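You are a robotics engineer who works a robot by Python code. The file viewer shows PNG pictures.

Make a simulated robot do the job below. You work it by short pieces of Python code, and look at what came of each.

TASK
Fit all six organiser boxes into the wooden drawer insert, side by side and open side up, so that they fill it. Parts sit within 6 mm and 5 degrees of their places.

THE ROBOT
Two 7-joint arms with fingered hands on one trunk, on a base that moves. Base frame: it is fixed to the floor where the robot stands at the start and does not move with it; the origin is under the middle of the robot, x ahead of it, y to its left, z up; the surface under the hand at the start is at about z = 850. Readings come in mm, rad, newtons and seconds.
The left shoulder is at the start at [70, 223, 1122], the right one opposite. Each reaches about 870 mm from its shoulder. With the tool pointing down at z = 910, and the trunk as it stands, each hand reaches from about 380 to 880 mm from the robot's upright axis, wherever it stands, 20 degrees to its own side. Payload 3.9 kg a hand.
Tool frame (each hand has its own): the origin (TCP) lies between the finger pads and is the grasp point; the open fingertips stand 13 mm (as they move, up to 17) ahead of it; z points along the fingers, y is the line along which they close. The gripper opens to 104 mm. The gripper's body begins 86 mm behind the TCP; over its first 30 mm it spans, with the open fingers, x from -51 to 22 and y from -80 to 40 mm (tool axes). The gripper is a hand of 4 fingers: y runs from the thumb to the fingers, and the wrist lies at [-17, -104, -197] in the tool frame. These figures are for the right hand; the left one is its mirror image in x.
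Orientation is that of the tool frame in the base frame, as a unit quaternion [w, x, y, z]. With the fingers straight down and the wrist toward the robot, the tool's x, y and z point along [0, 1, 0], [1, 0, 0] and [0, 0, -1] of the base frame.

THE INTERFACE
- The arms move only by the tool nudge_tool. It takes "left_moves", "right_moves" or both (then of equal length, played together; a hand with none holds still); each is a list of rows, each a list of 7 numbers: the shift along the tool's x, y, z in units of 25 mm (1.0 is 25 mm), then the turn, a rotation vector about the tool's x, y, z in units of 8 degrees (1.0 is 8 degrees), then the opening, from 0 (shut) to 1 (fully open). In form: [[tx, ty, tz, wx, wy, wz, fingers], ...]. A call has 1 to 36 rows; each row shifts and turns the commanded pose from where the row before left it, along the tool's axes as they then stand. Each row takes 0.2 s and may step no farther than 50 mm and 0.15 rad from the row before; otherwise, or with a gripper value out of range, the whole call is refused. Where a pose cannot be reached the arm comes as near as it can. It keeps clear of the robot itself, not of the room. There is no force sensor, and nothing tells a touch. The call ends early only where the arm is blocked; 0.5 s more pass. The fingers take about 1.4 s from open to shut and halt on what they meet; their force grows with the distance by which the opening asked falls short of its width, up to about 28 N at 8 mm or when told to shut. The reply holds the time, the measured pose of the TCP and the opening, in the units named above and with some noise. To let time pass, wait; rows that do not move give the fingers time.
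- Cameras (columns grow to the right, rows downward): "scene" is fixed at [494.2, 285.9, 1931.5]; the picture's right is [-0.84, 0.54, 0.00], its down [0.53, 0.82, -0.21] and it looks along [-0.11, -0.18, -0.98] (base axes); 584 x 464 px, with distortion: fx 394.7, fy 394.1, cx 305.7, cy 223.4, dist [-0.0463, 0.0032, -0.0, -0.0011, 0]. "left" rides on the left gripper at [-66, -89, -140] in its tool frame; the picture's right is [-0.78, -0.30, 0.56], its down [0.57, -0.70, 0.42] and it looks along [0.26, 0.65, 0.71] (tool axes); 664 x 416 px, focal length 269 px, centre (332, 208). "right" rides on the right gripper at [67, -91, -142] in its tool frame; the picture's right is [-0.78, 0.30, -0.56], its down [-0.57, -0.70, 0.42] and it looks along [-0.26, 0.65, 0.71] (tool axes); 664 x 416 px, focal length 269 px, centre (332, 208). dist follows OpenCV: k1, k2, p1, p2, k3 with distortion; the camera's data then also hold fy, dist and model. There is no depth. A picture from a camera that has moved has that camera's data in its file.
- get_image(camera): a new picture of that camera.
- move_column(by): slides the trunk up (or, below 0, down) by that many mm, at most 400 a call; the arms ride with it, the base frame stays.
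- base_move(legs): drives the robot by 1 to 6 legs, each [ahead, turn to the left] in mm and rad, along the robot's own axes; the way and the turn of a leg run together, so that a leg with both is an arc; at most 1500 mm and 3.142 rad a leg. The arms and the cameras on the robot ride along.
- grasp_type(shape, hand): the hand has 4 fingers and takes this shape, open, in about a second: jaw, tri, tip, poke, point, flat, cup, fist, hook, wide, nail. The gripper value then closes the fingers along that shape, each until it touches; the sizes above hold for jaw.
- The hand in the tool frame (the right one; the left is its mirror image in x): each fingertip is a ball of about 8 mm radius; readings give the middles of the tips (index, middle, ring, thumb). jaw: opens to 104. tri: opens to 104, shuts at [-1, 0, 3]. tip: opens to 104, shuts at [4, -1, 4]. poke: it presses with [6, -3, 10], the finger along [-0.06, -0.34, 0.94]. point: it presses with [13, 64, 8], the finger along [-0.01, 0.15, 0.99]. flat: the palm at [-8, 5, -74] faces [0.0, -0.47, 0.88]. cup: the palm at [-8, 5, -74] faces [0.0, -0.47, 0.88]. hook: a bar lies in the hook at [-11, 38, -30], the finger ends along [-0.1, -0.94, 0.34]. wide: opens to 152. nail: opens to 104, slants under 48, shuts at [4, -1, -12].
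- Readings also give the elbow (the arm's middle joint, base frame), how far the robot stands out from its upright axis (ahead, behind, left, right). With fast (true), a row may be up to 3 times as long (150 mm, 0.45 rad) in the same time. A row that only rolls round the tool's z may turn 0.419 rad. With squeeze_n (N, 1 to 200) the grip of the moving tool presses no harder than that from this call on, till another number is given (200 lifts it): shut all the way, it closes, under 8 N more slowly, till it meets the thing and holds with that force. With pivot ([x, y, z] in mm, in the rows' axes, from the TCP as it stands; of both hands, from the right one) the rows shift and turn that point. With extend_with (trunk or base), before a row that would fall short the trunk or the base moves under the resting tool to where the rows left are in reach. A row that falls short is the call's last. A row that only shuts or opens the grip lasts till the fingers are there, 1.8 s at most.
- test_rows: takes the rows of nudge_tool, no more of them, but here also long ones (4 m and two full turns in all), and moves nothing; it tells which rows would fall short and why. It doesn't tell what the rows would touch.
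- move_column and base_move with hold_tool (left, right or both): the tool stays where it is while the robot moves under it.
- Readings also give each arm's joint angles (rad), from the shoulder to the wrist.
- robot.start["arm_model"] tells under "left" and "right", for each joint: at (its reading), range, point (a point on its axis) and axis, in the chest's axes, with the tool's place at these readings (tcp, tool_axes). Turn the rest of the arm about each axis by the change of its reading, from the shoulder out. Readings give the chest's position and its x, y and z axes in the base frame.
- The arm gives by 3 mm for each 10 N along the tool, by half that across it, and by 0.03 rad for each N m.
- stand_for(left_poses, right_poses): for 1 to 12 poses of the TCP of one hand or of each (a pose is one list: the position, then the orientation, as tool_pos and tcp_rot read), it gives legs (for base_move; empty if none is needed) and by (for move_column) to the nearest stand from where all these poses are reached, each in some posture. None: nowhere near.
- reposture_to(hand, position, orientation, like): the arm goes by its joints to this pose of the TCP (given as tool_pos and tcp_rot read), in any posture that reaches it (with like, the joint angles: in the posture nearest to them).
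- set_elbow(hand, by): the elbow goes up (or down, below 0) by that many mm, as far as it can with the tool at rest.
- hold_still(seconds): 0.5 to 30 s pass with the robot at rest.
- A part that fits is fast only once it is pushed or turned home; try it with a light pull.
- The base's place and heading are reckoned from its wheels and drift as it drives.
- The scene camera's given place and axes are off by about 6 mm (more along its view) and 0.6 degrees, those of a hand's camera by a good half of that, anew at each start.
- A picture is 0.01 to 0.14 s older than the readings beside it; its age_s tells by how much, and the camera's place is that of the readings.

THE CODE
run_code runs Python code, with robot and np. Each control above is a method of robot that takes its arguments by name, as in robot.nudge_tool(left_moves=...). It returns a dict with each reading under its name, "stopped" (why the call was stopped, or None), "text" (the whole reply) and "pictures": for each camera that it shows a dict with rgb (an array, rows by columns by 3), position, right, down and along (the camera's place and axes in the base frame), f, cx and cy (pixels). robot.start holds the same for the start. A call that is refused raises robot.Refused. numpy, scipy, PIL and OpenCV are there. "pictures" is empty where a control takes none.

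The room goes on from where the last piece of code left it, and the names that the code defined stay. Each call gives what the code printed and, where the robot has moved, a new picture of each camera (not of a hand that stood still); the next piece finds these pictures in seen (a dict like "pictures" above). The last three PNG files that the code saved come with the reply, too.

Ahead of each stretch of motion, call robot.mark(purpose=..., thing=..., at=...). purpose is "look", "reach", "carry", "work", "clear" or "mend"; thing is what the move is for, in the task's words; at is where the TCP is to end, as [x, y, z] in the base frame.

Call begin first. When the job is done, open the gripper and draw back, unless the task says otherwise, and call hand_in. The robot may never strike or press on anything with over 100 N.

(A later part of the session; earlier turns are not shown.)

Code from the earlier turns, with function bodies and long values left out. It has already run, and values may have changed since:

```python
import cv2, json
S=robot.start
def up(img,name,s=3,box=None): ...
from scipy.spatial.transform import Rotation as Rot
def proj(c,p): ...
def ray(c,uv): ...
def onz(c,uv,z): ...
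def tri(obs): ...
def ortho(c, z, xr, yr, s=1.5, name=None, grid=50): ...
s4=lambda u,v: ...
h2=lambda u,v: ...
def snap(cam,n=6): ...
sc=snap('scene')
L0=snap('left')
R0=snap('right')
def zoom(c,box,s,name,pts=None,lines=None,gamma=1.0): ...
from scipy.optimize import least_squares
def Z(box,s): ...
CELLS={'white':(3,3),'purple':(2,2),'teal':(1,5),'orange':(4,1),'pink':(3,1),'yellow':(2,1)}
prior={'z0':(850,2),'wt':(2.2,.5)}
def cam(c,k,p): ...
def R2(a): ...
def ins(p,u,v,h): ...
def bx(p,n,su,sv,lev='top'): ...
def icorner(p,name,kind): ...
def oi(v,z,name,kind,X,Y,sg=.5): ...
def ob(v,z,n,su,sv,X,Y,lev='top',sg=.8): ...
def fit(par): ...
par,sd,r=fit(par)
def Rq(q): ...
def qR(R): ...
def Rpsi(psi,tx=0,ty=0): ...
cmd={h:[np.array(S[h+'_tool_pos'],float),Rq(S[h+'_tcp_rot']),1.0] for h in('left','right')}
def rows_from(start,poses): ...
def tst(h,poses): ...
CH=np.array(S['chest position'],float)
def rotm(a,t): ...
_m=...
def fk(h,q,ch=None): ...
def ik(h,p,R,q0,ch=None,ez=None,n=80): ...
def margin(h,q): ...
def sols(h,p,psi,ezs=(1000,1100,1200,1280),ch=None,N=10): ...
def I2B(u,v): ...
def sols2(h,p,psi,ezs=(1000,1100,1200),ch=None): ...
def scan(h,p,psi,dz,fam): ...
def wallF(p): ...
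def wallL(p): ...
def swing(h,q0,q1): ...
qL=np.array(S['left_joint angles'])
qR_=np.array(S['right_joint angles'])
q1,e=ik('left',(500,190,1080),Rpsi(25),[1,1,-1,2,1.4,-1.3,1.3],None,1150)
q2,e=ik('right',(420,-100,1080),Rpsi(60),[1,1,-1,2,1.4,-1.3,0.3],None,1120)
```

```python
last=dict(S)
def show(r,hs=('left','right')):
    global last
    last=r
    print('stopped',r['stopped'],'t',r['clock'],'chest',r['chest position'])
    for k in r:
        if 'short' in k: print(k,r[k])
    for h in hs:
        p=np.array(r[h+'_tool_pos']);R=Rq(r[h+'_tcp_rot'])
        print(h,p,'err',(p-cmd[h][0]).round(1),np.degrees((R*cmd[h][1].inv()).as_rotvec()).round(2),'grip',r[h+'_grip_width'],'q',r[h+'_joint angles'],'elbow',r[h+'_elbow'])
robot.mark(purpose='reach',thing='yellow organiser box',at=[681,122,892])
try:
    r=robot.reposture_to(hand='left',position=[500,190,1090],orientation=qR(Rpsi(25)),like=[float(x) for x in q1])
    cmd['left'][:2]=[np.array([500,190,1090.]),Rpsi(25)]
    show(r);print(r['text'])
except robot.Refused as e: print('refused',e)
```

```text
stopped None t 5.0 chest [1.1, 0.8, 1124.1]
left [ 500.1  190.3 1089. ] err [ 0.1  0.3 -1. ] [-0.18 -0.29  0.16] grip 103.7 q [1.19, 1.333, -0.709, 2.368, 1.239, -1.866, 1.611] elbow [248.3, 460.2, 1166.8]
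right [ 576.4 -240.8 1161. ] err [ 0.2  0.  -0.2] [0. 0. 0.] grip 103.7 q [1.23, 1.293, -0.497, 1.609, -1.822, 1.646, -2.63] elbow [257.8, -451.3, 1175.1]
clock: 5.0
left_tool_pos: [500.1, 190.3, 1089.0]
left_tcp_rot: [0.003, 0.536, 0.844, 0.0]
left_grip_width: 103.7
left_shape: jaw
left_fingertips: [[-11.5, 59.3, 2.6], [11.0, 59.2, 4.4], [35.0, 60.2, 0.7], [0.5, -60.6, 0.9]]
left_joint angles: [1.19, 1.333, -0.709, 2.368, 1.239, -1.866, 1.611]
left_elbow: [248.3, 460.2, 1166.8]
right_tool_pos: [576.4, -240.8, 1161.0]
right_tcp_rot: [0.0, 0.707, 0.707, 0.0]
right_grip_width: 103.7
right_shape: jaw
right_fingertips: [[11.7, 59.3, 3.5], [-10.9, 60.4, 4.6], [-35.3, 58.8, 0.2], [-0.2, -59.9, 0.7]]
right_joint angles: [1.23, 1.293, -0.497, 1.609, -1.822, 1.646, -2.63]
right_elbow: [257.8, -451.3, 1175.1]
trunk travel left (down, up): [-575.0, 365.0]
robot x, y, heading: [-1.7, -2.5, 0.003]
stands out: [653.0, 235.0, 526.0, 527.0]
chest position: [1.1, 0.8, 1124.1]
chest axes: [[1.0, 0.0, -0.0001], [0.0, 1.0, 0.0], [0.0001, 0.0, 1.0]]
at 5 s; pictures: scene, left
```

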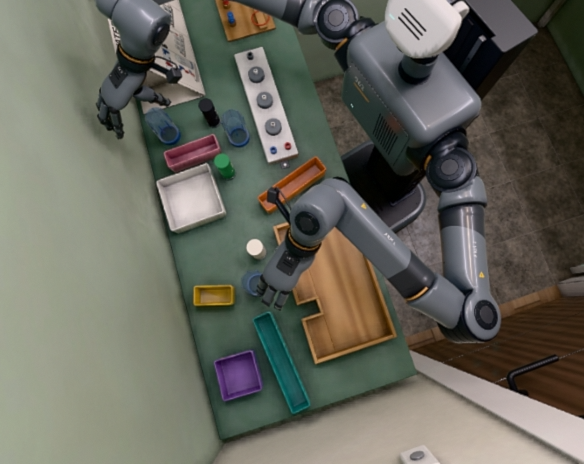

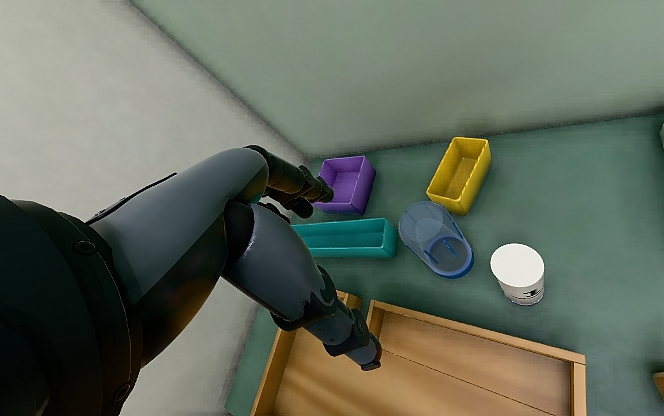

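```python
from scipy.ndimage import map_coordinates, gaussian_filter
L1=snap('left',3);S1=snap('scene',4)
par.setdefault('tp',0.5)
for n in CELLS: par.setdefault(n+'h',0.)
# poses: key -> (box name, kind); kind 'table' / 'insert' / 'free'
POSE={n:(n,'table') for n in CELLS}
def boxT(p,key):
    n,kind=POSE[key]
    if kind=='free':
        R=(Rot.from_euler('z',p[key+'a'])*Rot.from_rotvec([p[key+'rx'],p[key+'ry'],0])).as_matrix()
        return R,np.array([p[key+'x'],p[key+'y'],p[key+'z']])
    R=np.eye(3);R[:2,:2]=R2(p[key+'a'])
    return R,np.array([p[key+'x'],p[key+'y'],p['z0']+(p['hf'] if kind=='insert' else 0)])
SQ=np.array([[1,1],[-1,1],[-1,-1],[1,-1]],float)
def boxrings(p,key):
    n=POSE[key][0];a,b=CELLS[n];d=np.array([a*p['cell']-p['gap'],b*p['cell']-p['gap']])/2;h=p['hb']+p[n+'h']
    R,t=boxT(p,key)
    f=lambda o,z:np.c_[SQ*(d-o),np.full(4,z)]@R.T+t
    return {'ot':f(0,h),'it':f(p['wt'],h),'ob':f(p['tp'],0),'mid':f(p['wt']/2,h)}
INAMES=['FL','NL','NR','FR','nFR','nNR','nNL','nFL']
def insrings(p): return {k:np.array([icorner(p,n,k) for n in INAMES]) for k in('ot','it','if','ob')}
def rings(p,key): return insrings(p) if key=='ins' else boxrings(p,key)
def quads(p,keys):
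    Q=[]
    for k in keys:
        r=rings(p,k);N=len(r['ot'])
        for i in range(N):
            j=(i+1)%N
            Q.append([r['ob'][i],r['ob'][j],r['ot'][j],r['ot'][i]])
            Q.append([r['ot'][i],r['ot'][j],r['it'][j],r['it'][i]])
        if k!='ins':Q.append(list(r['ob']))
    Q=np.array(Q);return np.r_[Q[:,[0,1,2]],Q[:,[0,2,3]]]
CYL=[(523,86,22,950),(565,164,38,965),(478,-160,22,935),(563,-335,38,965),(398,-222,38,965),(435,-305,22,950)]
def occluded(o,pts,T):
    d=pts-o;e1=T[:,1]-T[:,0];e2=T[:,2]-T[:,0]
    h=np.cross(d[:,None],e2[None]);a=(e1[None]*h).sum(-1);a[np.abs(a)<1e-9]=1e-9
    s=o-T[:,0];u=(s[None]*h).sum(-1)/a;q=np.cross(s,e1);v=(d@q.T)/a;t=(e2*q).sum(-1)[None]/a
    Ld=np.linalg.norm(d,axis=1)[:,None]
    oc=((u>=0)&(v>=0)&(u+v<=1)&(t>0)&(t<1-1.0/Ld)).any(1)
    for x,y,r,zt in CYL:
        for zz in np.arange(855,zt+1,10):
            tt=(zz-o[2])/d[:,2];pp=o[:2]+tt[:,None]*d[:,:2]
            oc|=(tt>0)&(tt<1)&(np.linalg.norm(pp-[x,y],axis=1)<r+3)
    return oc
HUE={'purple':(255,300),'teal':(165,195),'orange':(10,42),'pink':(320,360),'yellow':(38,62),'ins':(18,45)}
def iscol(rgb,n):
    hsv=cv2.cvtColor((np.clip(rgb,0,255)/255).astype(np.float32)[None],cv2.COLOR_RGB2HSV)[0]
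    if n=='white': return (hsv[:,1]<.2)&(hsv[:,2]>.45)
    lo,hi=HUE[n];return (hsv[:,0]>=lo)&(hsv[:,0]<=hi)&(hsv[:,1]>.25)&(hsv[:,2]>.15)
V={}
def addview(name,c,k,keys,mask=None):
    V[name]=dict(c=c,k=k,keys=list(keys),mask=mask,img=c['rgb'].astype(float))
    if k!='S':
        for i in range(6): par.setdefault(f'{name}_{i}',0.);prior[f'{name}_{i}']=(0,.5 if i<3 else np.radians(.12))
def vcam(name,p):
    v=V[name];c=cam(v['c'],v['k'],p)
    return cam(c,name+'_',p) if v['k']!='S' else c
def samp(img,uv): return np.stack([map_coordinates(img[...,i],[uv[...,1],uv[...,0]],order=1,mode='nearest') for i in range(3)],-1)
def match(name,p,win=2.0,only=None):
    v=V[name];c=vcam(name,p);T=quads(p,v['keys']);H,W=v['img'].shape[:2];M=[]
    offs=np.arange(-win-1.5,win+1.51,.25)
    for key in (only or v['keys']):
        r=rings(p,key);N=len(r['ot']);n='ins' if key=='ins' else POSE[key][0]
        for i in range(N):
            j=(i+1)%N;e=r['ot'][j]-r['ot'][i];Ln=np.linalg.norm(e)
            out=r['ot'][i]-r['it'][i];out=out-e*(out@e)/Ln**2;out/=np.linalg.norm(out)
            dv=c['position']-(r['ot'][i]+r['ot'][j])/2;facing=dv@out/np.linalg.norm(dv)
            if key=='ins': kinds=['ot','it','if'] if facing<-.12 else (['ot','it','ob'] if facing>.12 else ['ot','it'])
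            else: kinds=['ot'] if facing<0.01 else (['mid','ob'] if facing>.15 else (['mid'] if v['k']!='S' else []))
            for kd in kinds:
                A,B=r[kd][i],r[kd][j]
                if min((A-c['position'])@c['along'],(B-c['position'])@c['along'])<20: continue
                pa,pb=proj(c,[A,B]);ns=int(np.clip(np.linalg.norm(pb-pa)/9,2,14));m=min(9/Ln,.3)
                ss=m+(1-2*m)*(np.arange(ns)+.5)/ns;X=A+ss[:,None]*(B-A)
                oc=occluded(c['position'],X+[0,0,.6],T)|occluded(c['position'],X+[0,0,.6]+4*e/Ln,T)|occluded(c['position'],X+[0,0,.6]-4*e/Ln,T)
                for s_,x,o_ in zip(ss,X,oc):
                    if o_: continue
                    u0,u1,u2=proj(c,[x,x+e/Ln,x+out]);t=(u1-u0)/np.linalg.norm(u1-u0);nn=np.array([-t[1],t[0]])
                    if (u2-u0)@nn<0: nn=-nn
                    if not(5<u0[0]<W-6 and 5<u0[1]<H-6): continue
                    if v['mask'] is not None and v['mask'][int(u0[1]),int(u0[0])]: continue
                    pr=samp(v['img'],u0+offs[:,None,None]*nn+np.arange(-3,3.1,1)[None,:,None]*t).mean(1)
                    if kd=='mid':
                        lum=pr@[.3,.55,.15];g=np.r_[np.zeros(6),2*lum[6:-6]-lum[12:]-lum[:-12],np.zeros(6)];thr=8
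                    else:
                        g=np.r_[np.zeros(2),np.linalg.norm(pr[4:]-pr[:-4],axis=1),np.zeros(2)];thr=12
                    ok=np.abs(offs)<=win;k=np.argmax(np.where(ok,g,-1))
                    if g[k]<thr or abs(offs[k])>=win-.01: continue
                    lo=k;hi=k
                    while lo>0 and g[lo-1]>.7*g[k] and k-lo<5: lo-=1
                    while hi<len(g)-1 and g[hi+1]>.7*g[k] and hi-k<5: hi+=1
                    w=g[lo:hi+1]-.7*g[k];o=(w*offs[lo:hi+1]).sum()/w.sum()
                    sgn={'ot':-1,'ob':-1,'it':1,'if':1,'mid':0}[kd]
                    if not iscol(samp(v['img'],(u0+(o+sgn*1.3)*nn)[None]),n)[0]: continue
                    sg={'ot':.35,'it':.35,'if':.7,'ob':.9,'mid':.5}[kd]
                    M.append((key,kd,i,j,s_,u0+o*nn,nn,sg))
    G={}
    for m in M: G.setdefault((m[0],m[1]),[]).append(m)
    v['M']={k:[np.array([m[a] for m in g]) for a in range(2,8)] for k,g in G.items()}
    return len(M)
def vres(name,p,cache):
    v=V[name];c=vcam(name,p);X=[];U=[];Nn=[];Sg=[]
    for (key,kd),(i,j,s,u,nn,sg) in v['M'].items():
        if key not in cache: cache[key]=rings(p,key)
        r=cache[key][kd];X.append(r[i]+s[:,None]*(r[j]-r[i]));U.append(u);Nn.append(nn);Sg.append(sg)
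    if not X: return np.zeros(0)
    return ((proj(c,np.concatenate(X))-np.concatenate(U))*np.concatenate(Nn)).sum(1)/np.concatenate(Sg)
def efit(names,free=None,it=2,win=2.0,only=None):
    global par,sd
    keys=list(par) if free is None else free
    for k in range(it):
        cnt=[match(n,par,win if k==0 else min(win,1.75),only) for n in names]
        def res(x):
            p=dict(par);p.update(zip(keys,x));cache={}
            return np.r_[np.concatenate([vres(n,p,cache) for n in names]),[(p[k]-m)/s for k,(m,s) in prior.items() if k in keys],[(p[k]-par[k])/(1 if isang(k) else 200) for k in keys]]
        npt=sum(cnt)
        def loss(z):
            rho=np.stack([z,np.ones_like(z),np.zeros_like(z)]);t=1+z[:npt]/2
            rho[:,:npt]=[2*np.log(t)/2,1/t/2,-.25/t**2];return rho
        r=least_squares(res,[par[k] for k in keys],x_scale=[.003 if isang(k) else 1 for k in keys],loss=loss,max_nfev=25)
        par.update(zip(keys,r.x))
    sd=dict(zip(keys,np.sqrt(np.diag(np.linalg.pinv(r.jac.T@r.jac)))))
    print('n',dict(zip(names,cnt)),'med',[round(float(np.median(np.abs(vres(n,par,{})))),2) for n in names])
def isang(k): return (k.endswith('a') or k.endswith('rx') or k.endswith('ry') or (k[-1] in '345' and (len(k)==2 or k[-2]=='_')))
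def pp(keys=None):
    print(' | '.join(f"{k} {np.degrees(par[k]) if isang(k) else par[k]:.2f}±{np.degrees(sd.get(k,0)) if isang(k) else sd.get(k,0):.2f}" for k in (keys or [k for k in par if '_' not in k])))
def over(name,box,s,fn,keys=None):
    c=vcam(name,par);v=V[name];Ls=[]
    for key in (keys or v['keys']):
        for kd,r in rings(par,key).items():
            if kd in('mid',) or (kd=='it' and key!='ins'):continue
            for i in range(len(r)):
                X=r[i]+np.linspace(0,1,8)[:,None]*(r[(i+1)%len(r)]-r[i])
                if ((X-c['position'])@c['along']).min()>20 and kd in('ot','it'): Ls.append(proj(c,X))
    pts=[u for g in v.get('M',{}).values() for u in g[3]]
    zoom(v['c'],box,s,fn,pts,Ls)
def polymask(shape,polys):
    m=np.zeros(shape[:2],np.uint8)
    for P_ in polys: cv2.fillPoly(m,[np.array(P_,np.int32)],1)
    return m>0
HL=[(0,190),(85,210),(180,165),(250,140),(320,160),(340,190),(325,215),(300,225),(345,300),(388,345),(385,375),(355,375),(265,330),(225,290),(140,380),(130,416),(0,416)]
mL=polymask((416,664),[HL]);mR=mL[:,::-1]
allk=['ins']+list(CELLS)
addview('S0',sc,'S',allk,polymask((464,584),[[(300,258),(318,236),(355,214),(400,200),(400,260),(366,258),(340,272),(320,287)]]))
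addview('S1',S1,'S',allk,polymask((464,584),[[(250,280),(285,235),(265,190),(280,180),(340,172),(420,270),(400,300),(340,230),(310,265),(285,312),(262,310)]]))
addview('L0',L0,'L',allk,mL);addview('R0',R0,'R',allk,mR);addview('L1',L1,'L',allk,mL)
prior['z0']=(850,3);prior['tp']=(0.5,2);prior['wt']=(2.5,.3)
for n in CELLS: prior[n+'h']=(0,1.0)
import time;t0=time.time()
efit(['L1'],[f'L1_{i}' for i in range(6)]+[f'L{i}' for i in range(6)],it=1,win=4)
efit(list(V),it=3,win=2.5);pp();print(time.time()-t0)
over('L1',(240,110,664,416),3,'a.png');over('L0',(280,0,664,416),3,'b.png');over('S0',(140,120,410,425),4,'c.png')
```

```text
left [0. 0. 0.] [0. 0. 0.]
scene [0. 0. 0.] [0. 0. 0.]
n {'L1': 123} med [0.53]
n {'S0': 181, 'S1': 134, 'L0': 229, 'R0': 111, 'L1': 121} med [0.39, 0.43, 0.3, 0.27, 0.26]
z0 847.92±2.36 | ix 398.68±1.68 | iy 258.09±1.62 | ia -14.99±0.18 | Li 353.72±1.58 | Wi 202.77±0.89 | t 7.66±0.11 | hi 39.79±1.72 | hf 2.87±1.84 | ny1 75.69±0.60 | ny2 24.92±0.66 | nx 50.20±0.60 | cell 50.28±0.25 | gap 1.24±0.32 | hb 49.16±1.68 | wt 2.53±0.28 | whitex 603.87±2.19 | whitey -140.67±2.10 | whitea -11.96±0.23 | purplex 728.32±2.22 | purpley 327.58±1.96 | purplea -16.46±0.63 | tealx 621.27±1.95 | tealy 356.93±1.93 | teala -7.92±0.26 | orangex 350.16±1.94 | orangey -22.32±1.89 | orangea 4.23±0.36 | pinkx 535.14±2.31 | pinky -254.49±2.43 | pinka -11.41±0.30 | yellowx 682.68±2.17 | yellowy 124.00±1.76 | yellowa -30.75±0.48 | S0 -1.94±3.50 | S1 -0.62±3.51 | S2 8.76±3.66 | S3 0.07±0.19 | S4 -0.17±0.19 | S5 0.15±0.18 | L0 2.32±1.70 | L1 -1.08±1.65 | L2 -9.26±1.98 | L3 -0.12±0.15 | L4 -0.09±0.15 | L5 -0.07±0.16 | R0 -2.29±2.13 | R1 -1.72±1.95 | R2 -3.68±2.27 | R3 0.14±0.22 | R4 -0.22±0.21 | R5 0.29±0.18 | tp 1.34±0.84 | whiteh 0.55±0.64 | purpleh 0.17±0.82 | tealh -0.36±0.79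 | orangeh -0.93±0.90 | pinkh 1.12±0.77 | yellowh -0.55±0.73
15.14572787284851
at 5 s; pictures: a.png, b.png, c.png
```

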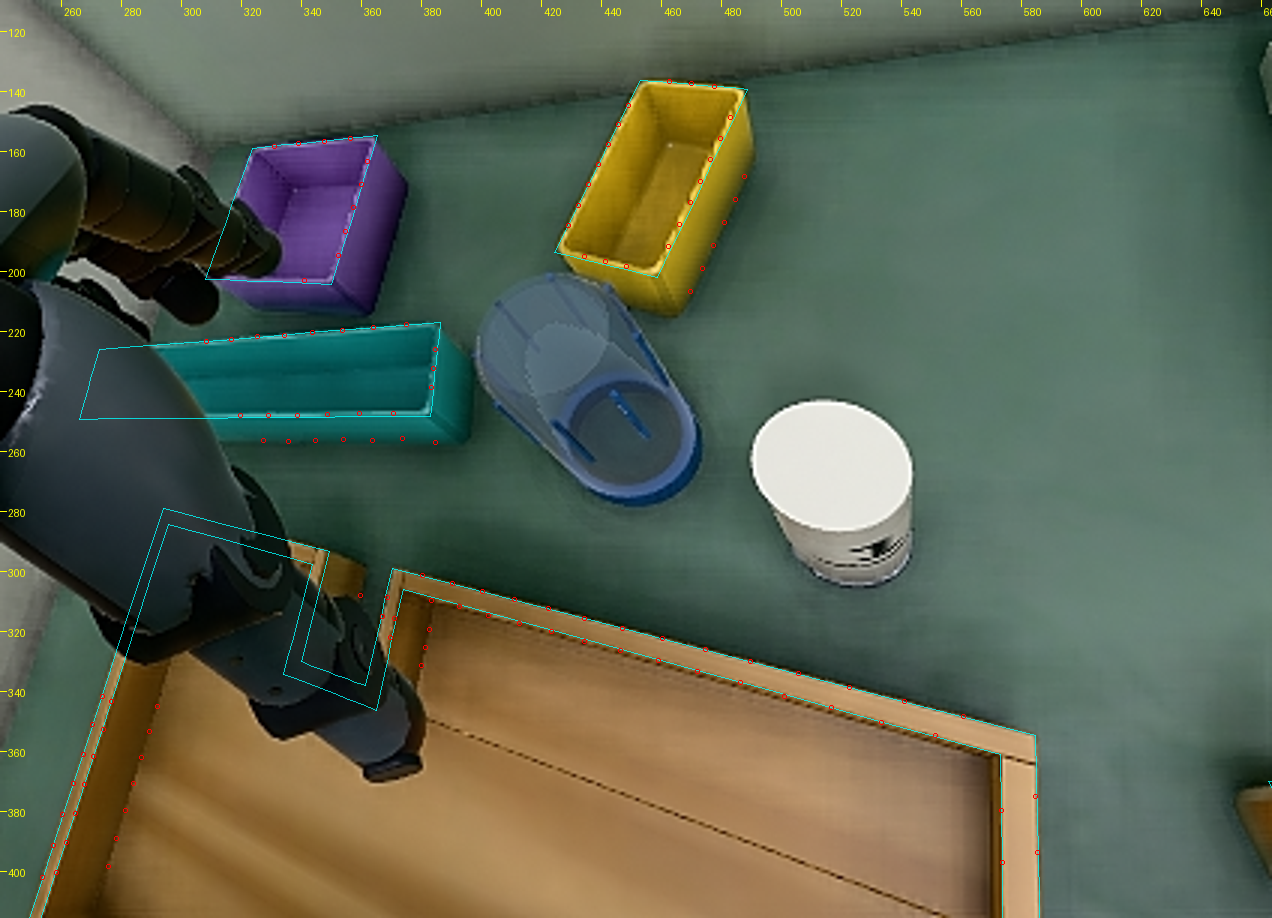

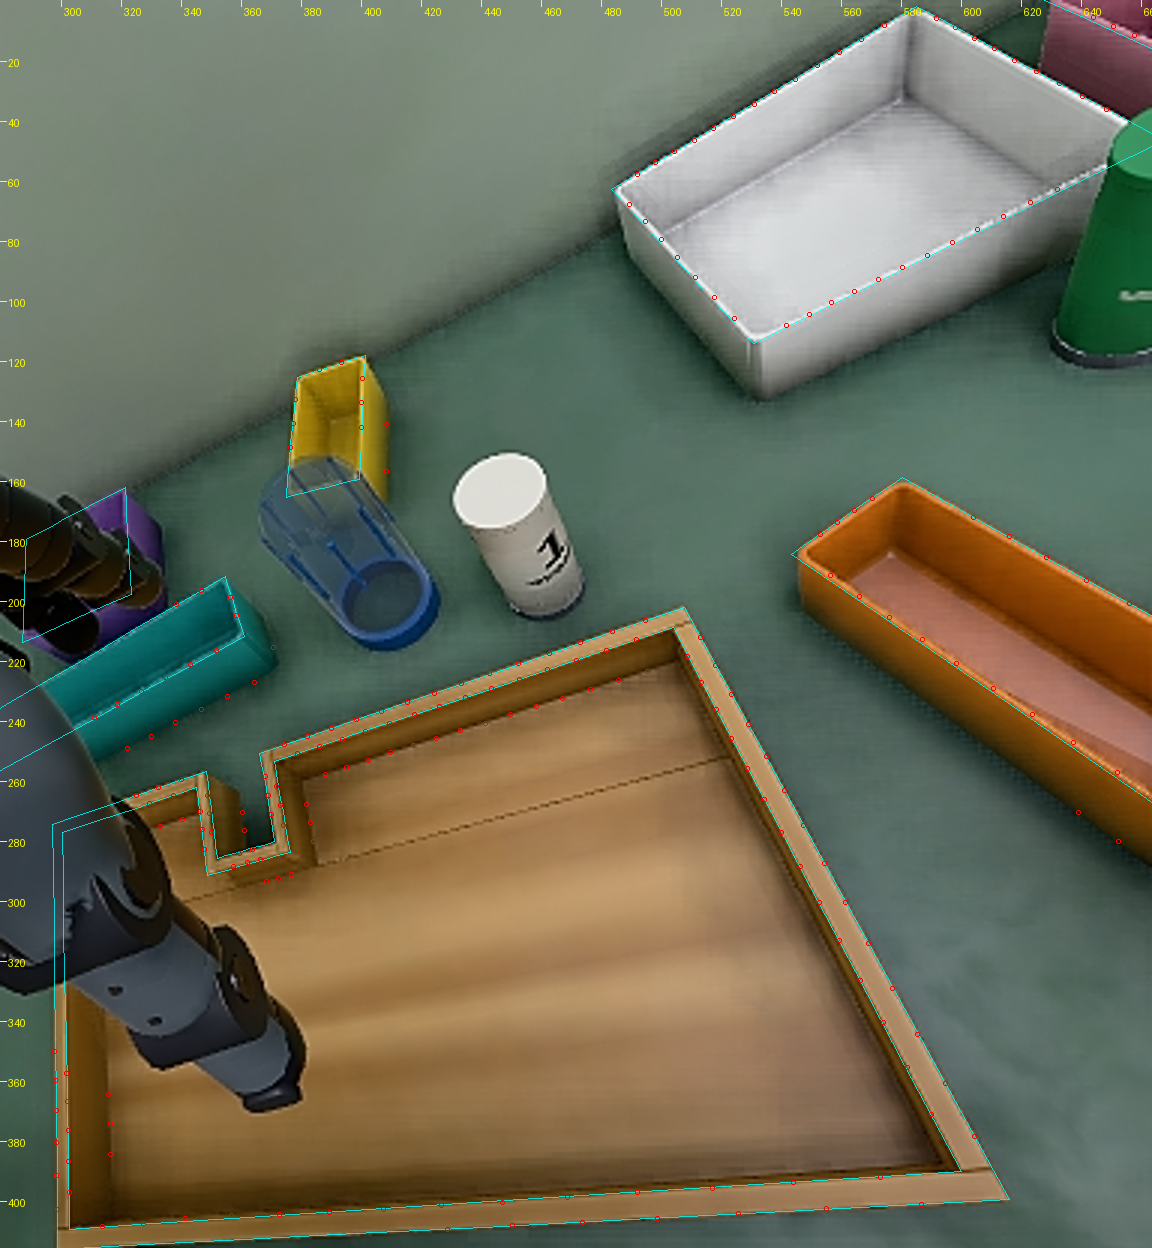

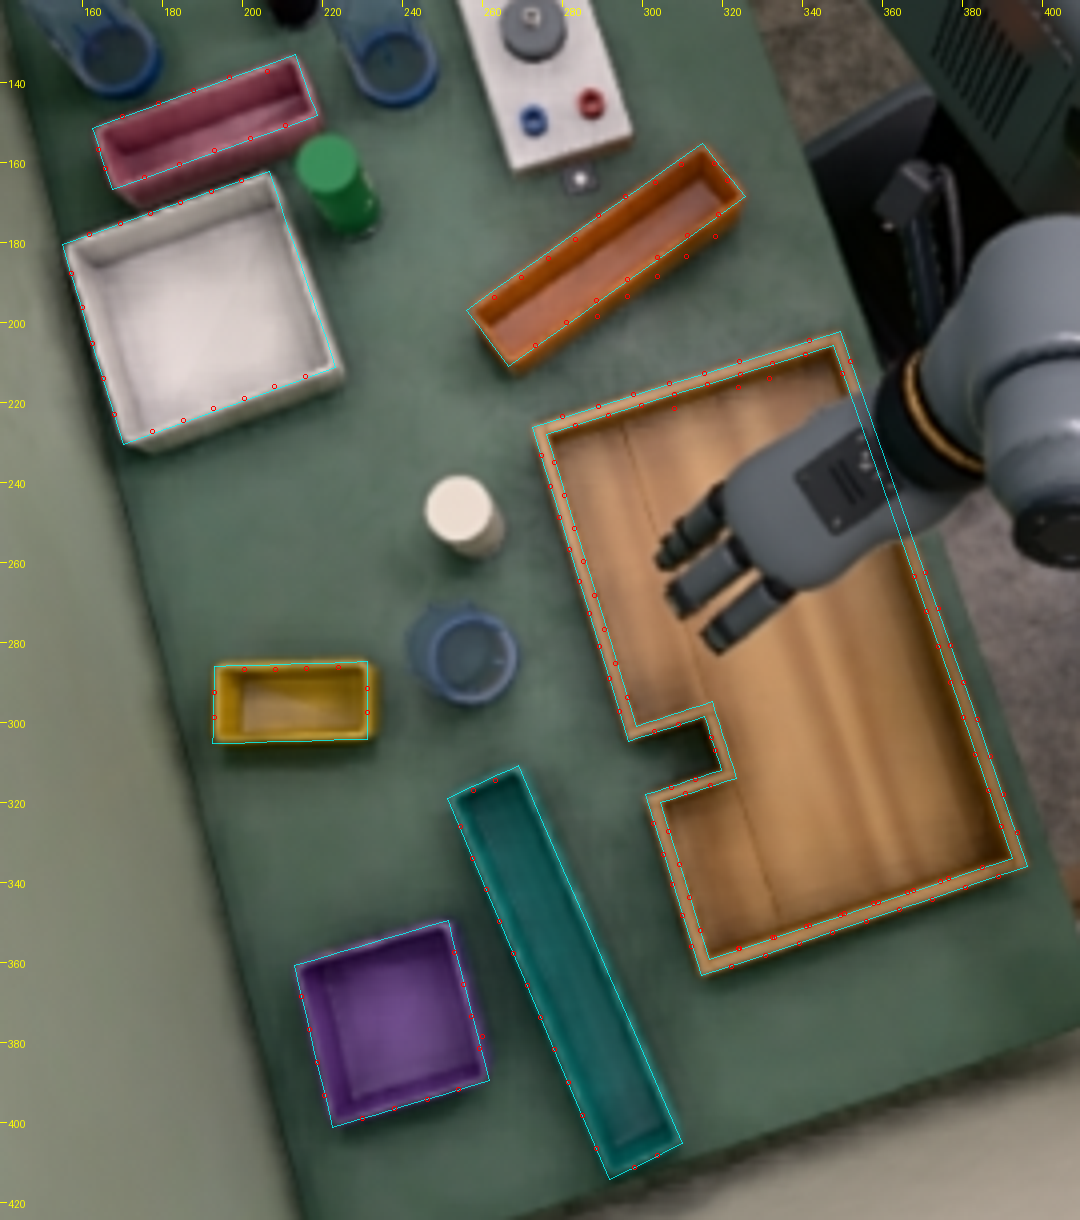

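```python
cL1=vcam('L1',par);cL0=vcam('L0',par);cR0=vcam('R0',par);cS=vcam('S0',par)
def uvb(p): return R2(-par['ia'])@(np.array(p)[:2]-[par['ix'],par['iy']])
for c,pts in [(cL1,[(330,156),(400,148),(520,133),(640,117)]),(cL0,[(340,158),(430,104),(475,80)]),(cR0,[(60,70),(108,123),(180,192),(280,298)]),(cS,[(180,275),(214,420),(150,150)])]:
    print([ (uvb(onz(c,u,par['z0'])).round(),wallF(onz(c,u,par['z0'])).round()) for u in pts])
print('left',[uvb(onz(cS,u,par['z0'])).round() for u in [(240,435),(330,409),(410,378)]],uvb(onz(cL1,(227,407),par['z0'])).round(),uvb(onz(cL0,(267,400),par['z0'])).round())
print('glass top',tri([(cL1,(420,223)),(cL0,(388,172)),(cS,(252,282))]))
print('glass bottom',tri([(cL1,(450,255)),(cL0,(408,199)),(cS,(257.5,284))]))
print('can',tri([(cL1,(517,264.5)),(cL0,(446,163)),(cS,(254.3,247))]))
print('green',tri([(cR0,(107,368.5)),(cS,(221.3,160))]))
# fingertips
Rm=Rq(last['left_tcp_rot']);tp_=np.array(last['left_tool_pos'])
tips=tp_+Rm.apply(last['left_fingertips'])
def circ(c,p,r=8):
    d=p-c['position'];d/=np.linalg.norm(d);a=np.cross(d,[0,0,1]);a/=np.linalg.norm(a);b=np.cross(d,a)
    t=np.linspace(0,6.29,25)[:,None];return proj(c,p+r*(a*np.cos(t)+b*np.sin(t)))
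zoom(L1,(250,140,400,385),5,'a.png',[proj(L1,t)[0] for t in tips],[circ(cL1,t) for t in tips])
zoom(S1,(240,160,360,320),7,'b.png',None,[circ(cS,t) for t in tips]+[circ(cS,L1['position'],15)])
```

```text
[(array([396., 236.]), np.float64(-4.0)), (array([393.,  64.]), np.float64(-1.0)), (array([ 392., -124.]), np.float64(0.0)), (array([ 393., -242.]), np.float64(-0.0))]
[(array([384.,  78.]), np.float64(8.0)), (array([ 400., -151.]), np.float64(-8.0)), (array([ 399., -240.]), np.float64(-6.0))]
[(array([400.,  31.]), np.float64(-7.0)), (array([395., -80.]), np.float64(-2.0)), (array([ 400., -237.]), np.float64(-7.0)), (array([ 394., -488.]), np.float64(-2.0))]
[(array([ 390., -140.]), np.float64(3.0)), (array([397., 245.]), np.float64(-5.0)), (array([ 388., -522.]), np.float64(5.0))]
left [array([344., 299.]), array([107., 308.]), array([-114.,  300.])] [-130.  283.] [-87. 292.]
glass top (array([574.19955708, 158.99237293, 954.77112755]), [6.966511728191549, 6.112378090306863, 1.191956022047005])
glass bottom (array([572.41094464, 157.02990871, 855.56201385]), [1.0666710520045806, 0.7752228444047483, 0.5451763957129819])
can (array([524.97508785,  84.38186087, 945.95274536]), [0.6522473330691135, 0.27394866296122705, 0.7747100604416141])
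green (array([ 478.9267361 , -159.72460626,  947.35988358]), [0.1445618658932012, 0.1445618658931723])
at 5 s; pictures: a.png, b.png
```

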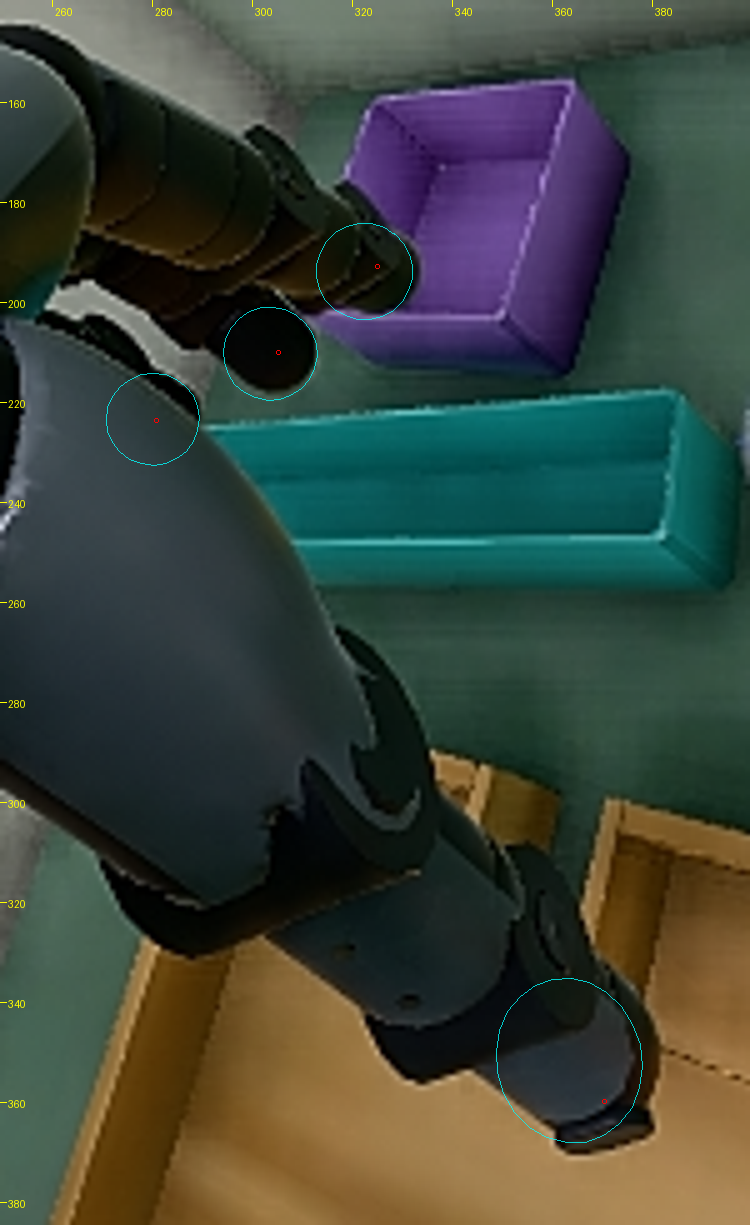

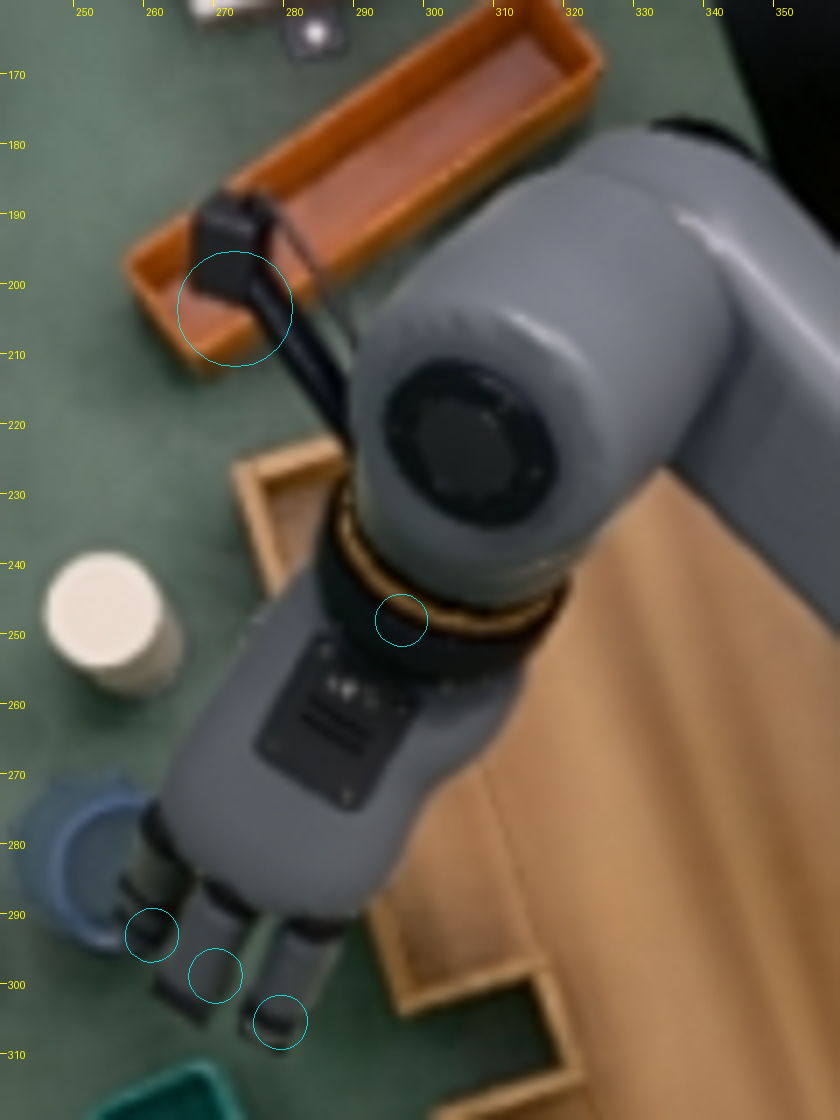

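```python
def plan(h,vias,v=40,w=.125,blend=40,acc=3,start=None):
    st=start or cmd[h]
    pts=[(np.array(st[0],float),st[1],st[2])]+[(np.array(p,float),R if isinstance(R,Rot) else Rpsi(R),g) for p,R,g in vias]
    def itp(a,b,s): return (a[0]+(b[0]-a[0])*s,a[1]*Rot.from_rotvec((a[1].inv()*b[1]).as_rotvec()*s),a[2]+(b[2]-a[2])*s)
    def dist(a,b): return max(np.linalg.norm(a[0]-b[0])/v,(a[1].inv()*b[1]).magnitude()/w,abs(a[2]-b[2])/.2,1e-6)
    dense=[pts[0]];cur=pts[0]
    for i in range(1,len(pts)):
        if i<len(pts)-1:
            l0=max(np.linalg.norm(pts[i][0]-pts[i-1][0]),1e-3);l1=max(np.linalg.norm(pts[i+1][0]-pts[i][0]),1e-3)
            a=itp(pts[i],pts[i-1],min(.5,blend/l0));b=itp(pts[i],pts[i+1],min(.5,blend/l1))
            dense+=[itp(cur,a,s) for s in np.linspace(0,1,21)[1:]]
            dense+=[itp(itp(a,pts[i],s),itp(pts[i],b,s),s) for s in np.linspace(0,1,21)[1:]];cur=b
        else: dense+=[itp(cur,pts[i],s) for s in np.linspace(0,1,21)[1:]]
    D=np.r_[0,np.cumsum([dist(a,b) for a,b in zip(dense[:-1],dense[1:])])]
    n=1
    while True:
        k=np.arange(n);sp=np.minimum(1,np.minimum(k+1,n-k)/acc)
        if sp.sum()>=D[-1]:break
        n+=1
    ss=np.cumsum(sp)/sp.sum()*D[-1];out=[]
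    for s in ss:
        i=min(np.searchsorted(D,s,side='right')-1,len(dense)-2);out.append(itp(dense[i],dense[i+1],min(1,(s-D[i])/(D[i+1]-D[i]))))
    return out
def run(left=None,right=None,test=True,**kw):
    Pz={h:list(p) for h,p in(('left',left),('right',right)) if p}
    n=max(len(p) for p in Pz.values())
    for h in Pz: Pz[h]+=[Pz[h][-1]]*(n-len(Pz[h]))
    assert n<=36,n
    args={h+'_moves':rows_from(cmd[h],[(p,R,float(np.clip(g,0,1))) for p,R,g in Pz[h]]) for h in Pz}
    if test:
        t=robot.test_rows(**args)
        sh={k:v for k,v in t.items() if 'fall short' in k and 'row' in str(v) and not str(v).startswith('no')}
        if sh or test=='only': print(n,'rows; TEST',t['text']);return None
    r=robot.nudge_tool(**args,**kw)
    for h in Pz: cmd[h]=[np.array(Pz[h][-1][0]),Pz[h][-1][1],Pz[h][-1][2]]
    show(r,list(Pz));
    for h in Pz: print('tips',r[h+'_fingertips'])
    return r
def dirv(a): return np.array([np.cos(np.radians(a)),np.sin(np.radians(a)),0])
ya=np.degrees(par['yellowa']);psi=ya+90
g=np.array([par['yellowx'],par['yellowy'],0])+5*dirv(psi+90)
robot.mark(purpose='reach',thing='yellow organiser box',at=[g[0],g[1],893])
pl=plan('left',[((g[0]-8,g[1]+3,1045),psi,.75),((g[0],g[1],955),psi,.72)],blend=50)
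run(left=pl,test='only')
```

```text
9 rows; TEST every row is in reach
left fingertips at the last pose, as now bent (base frame): [[719.0, 171.0, 952.0], [700.0, 184.0, 951.0], [679.0, 196.0, 955.0], [648.0, 75.0, 954.0]]
at 5 s; pictures: scene
```

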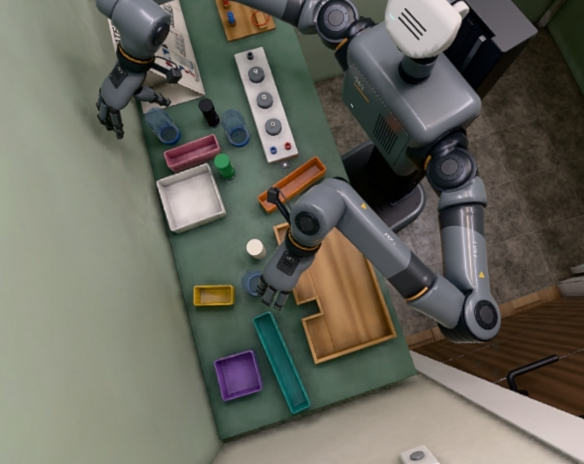

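```python
r=run(left=pl)
L2=snap('left',3)
addview('L2',L2,'L',allk,mL)
efit(['L2'],[f'L2_{i}' for i in range(6)]+[f'L{i}' for i in range(6)],it=1,win=4)
efit(list(V),it=2,win=2.5);pp()
over('L2',(200,60,664,416),3,'a.png')
```

```text
stopped None t 7.3 chest [0.5, -1.0, 1121.5]
left [677.7 126.6 953.7] err [-0.7  0.  -1.3] [-0.19  0.17  0.  ] grip 74.7 q [1.552, 0.712, -1.449, 1.461, 1.131, -1.742, 2.07] elbow [367.6, 301.5, 1166.8]
tips [[-11.3, 45.0, 4.6], [10.4, 46.1, 4.0], [33.9, 44.4, 0.6], [0.2, -45.8, 3.0]]
left [0. 0. 0.] [0.00000000e+00 0.00000000e+00 1.11022302e-16]
n {'L2': 45} med [0.89]
n {'S0': 180, 'S1': 133, 'L0': 229, 'R0': 112, 'L1': 120, 'L2': 43} med [0.41, 0.42, 0.29, 0.29, 0.31, 0.59]
z0 848.47±2.14 | ix 397.81±1.30 | iy 258.42±1.20 | ia -14.91±0.17 | Li 353.85±1.30 | Wi 202.86±0.75 | t 7.66±0.11 | hi 39.06±1.47 | hf 2.10±1.62 | ny1 75.76±0.57 | ny2 24.95±0.66 | nx 50.34±0.54 | cell 50.33±0.22 | gap 1.32±0.31 | hb 47.91±1.50 | wt 2.46±0.28 | whitex 603.89±1.75 | whitey -140.47±1.78 | whitea -11.91±0.22 | purplex 727.43±1.29 | purpley 328.52±1.27 | purplea -16.42±0.63 | tealx 620.52±1.19 | tealy 357.78±1.23 | teala -7.81±0.26 | orangex 350.01±1.74 | orangey -22.58±1.70 | orangea 4.37±0.35 | pinkx 535.14±2.03 | pinky -254.43±2.15 | pinka -11.39±0.29 | yellowx 683.11±1.34 | yellowy 124.89±1.26 | yellowa -30.60±0.33 | S0 -1.05±3.42 | S1 -0.60±3.51 | S2 8.31±3.16 | S3 0.08±0.19 | S4 -0.18±0.19 | S5 0.07±0.17 | L0 2.40±1.58 | L1 -0.38±1.41 | L2 -9.64±1.83 | L3 -0.09±0.15 | L4 -0.14±0.14 | L5 -0.12±0.15 | R0 -2.47±2.02 | R1 -1.58±1.88 | R2 -3.58±2.16 | R3 0.16±0.22 | R4 -0.23±0.21 | R5 0.28±0.17 | tp -0.15±0.70 | whiteh 0.78±0.64 | purpleh 0.43±0.79 | tealh -0.20±0.79 | orangeh -1.26±0.91 | pinkh 1.28±0.77 | yellowh -1.03±0.69
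at 7 s; pictures: scene, left, a.png
```

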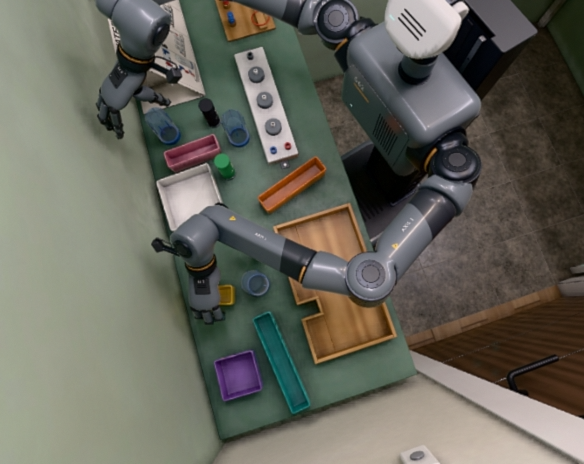

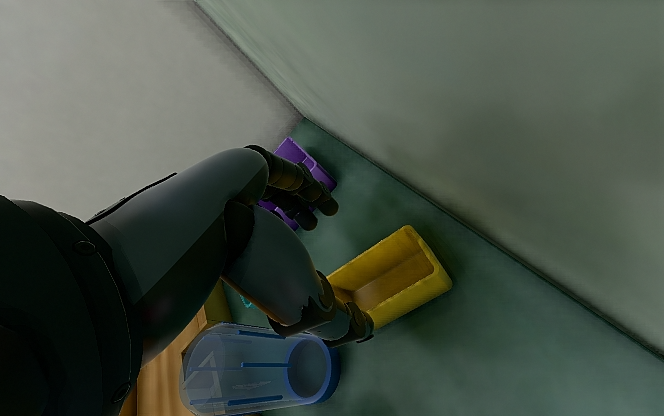

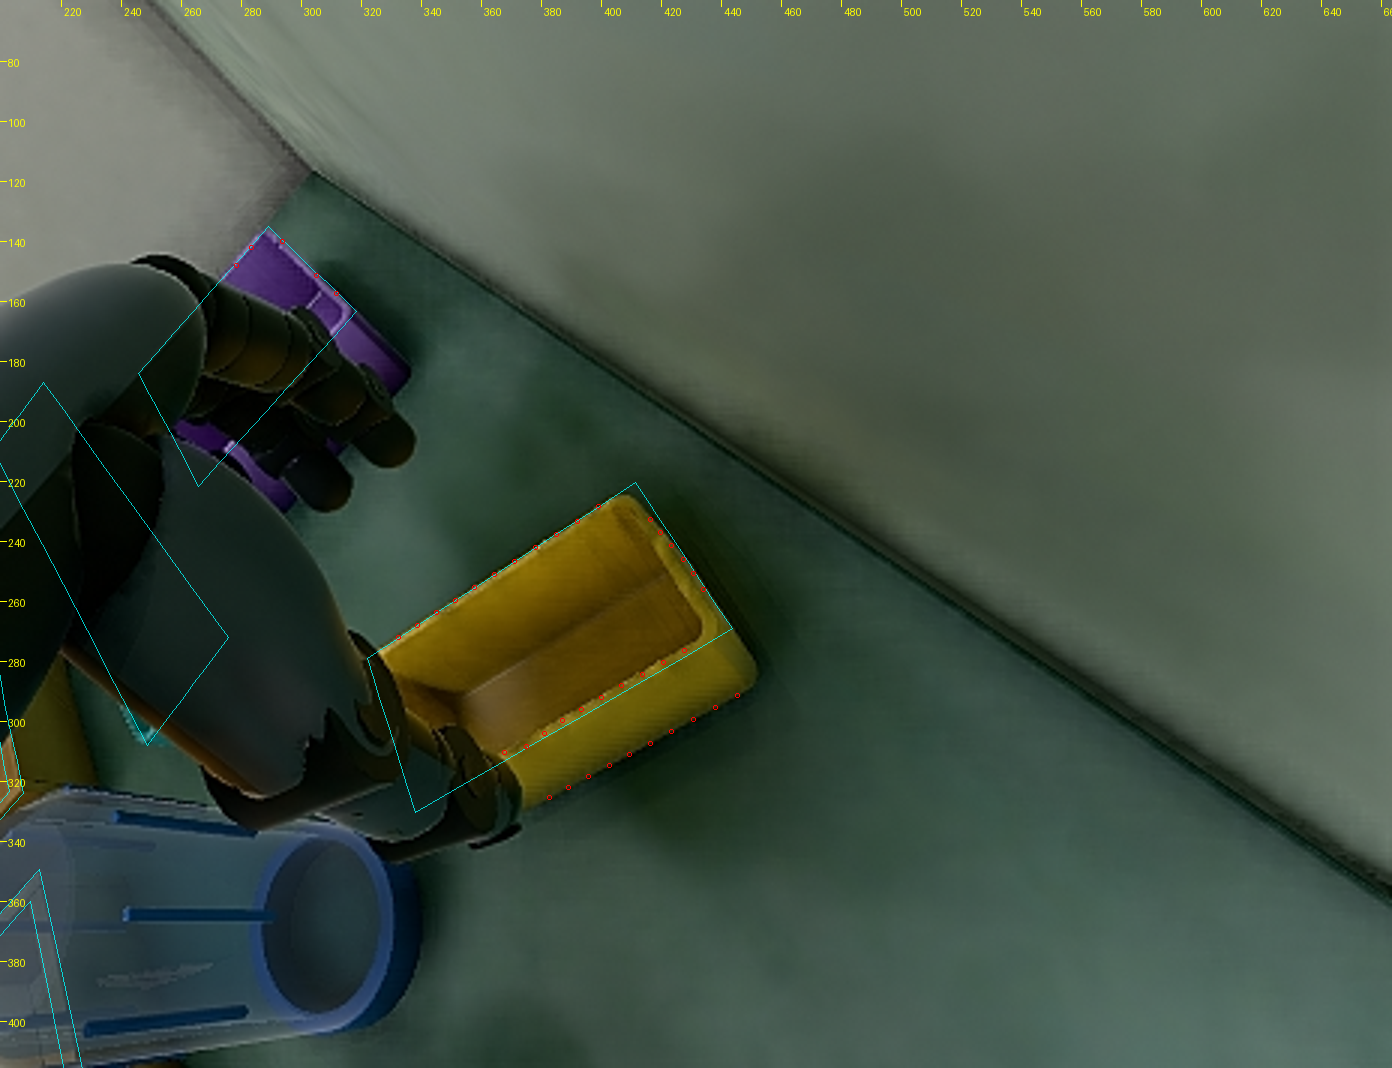

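```python
c=vcam('L2',par);rr=boxrings(par,'yellow')
zoom(L2,(315,210,465,345),9,'a.png',gamma=.65)
zoom(L2,(315,210,465,345),9,'b.png',None,[proj(c,np.r_[rr[k],rr[k][:1]]) for k in('ot','it','ob')],gamma=.65)
```

```text
at 7 s; pictures: a.png, b.png
```

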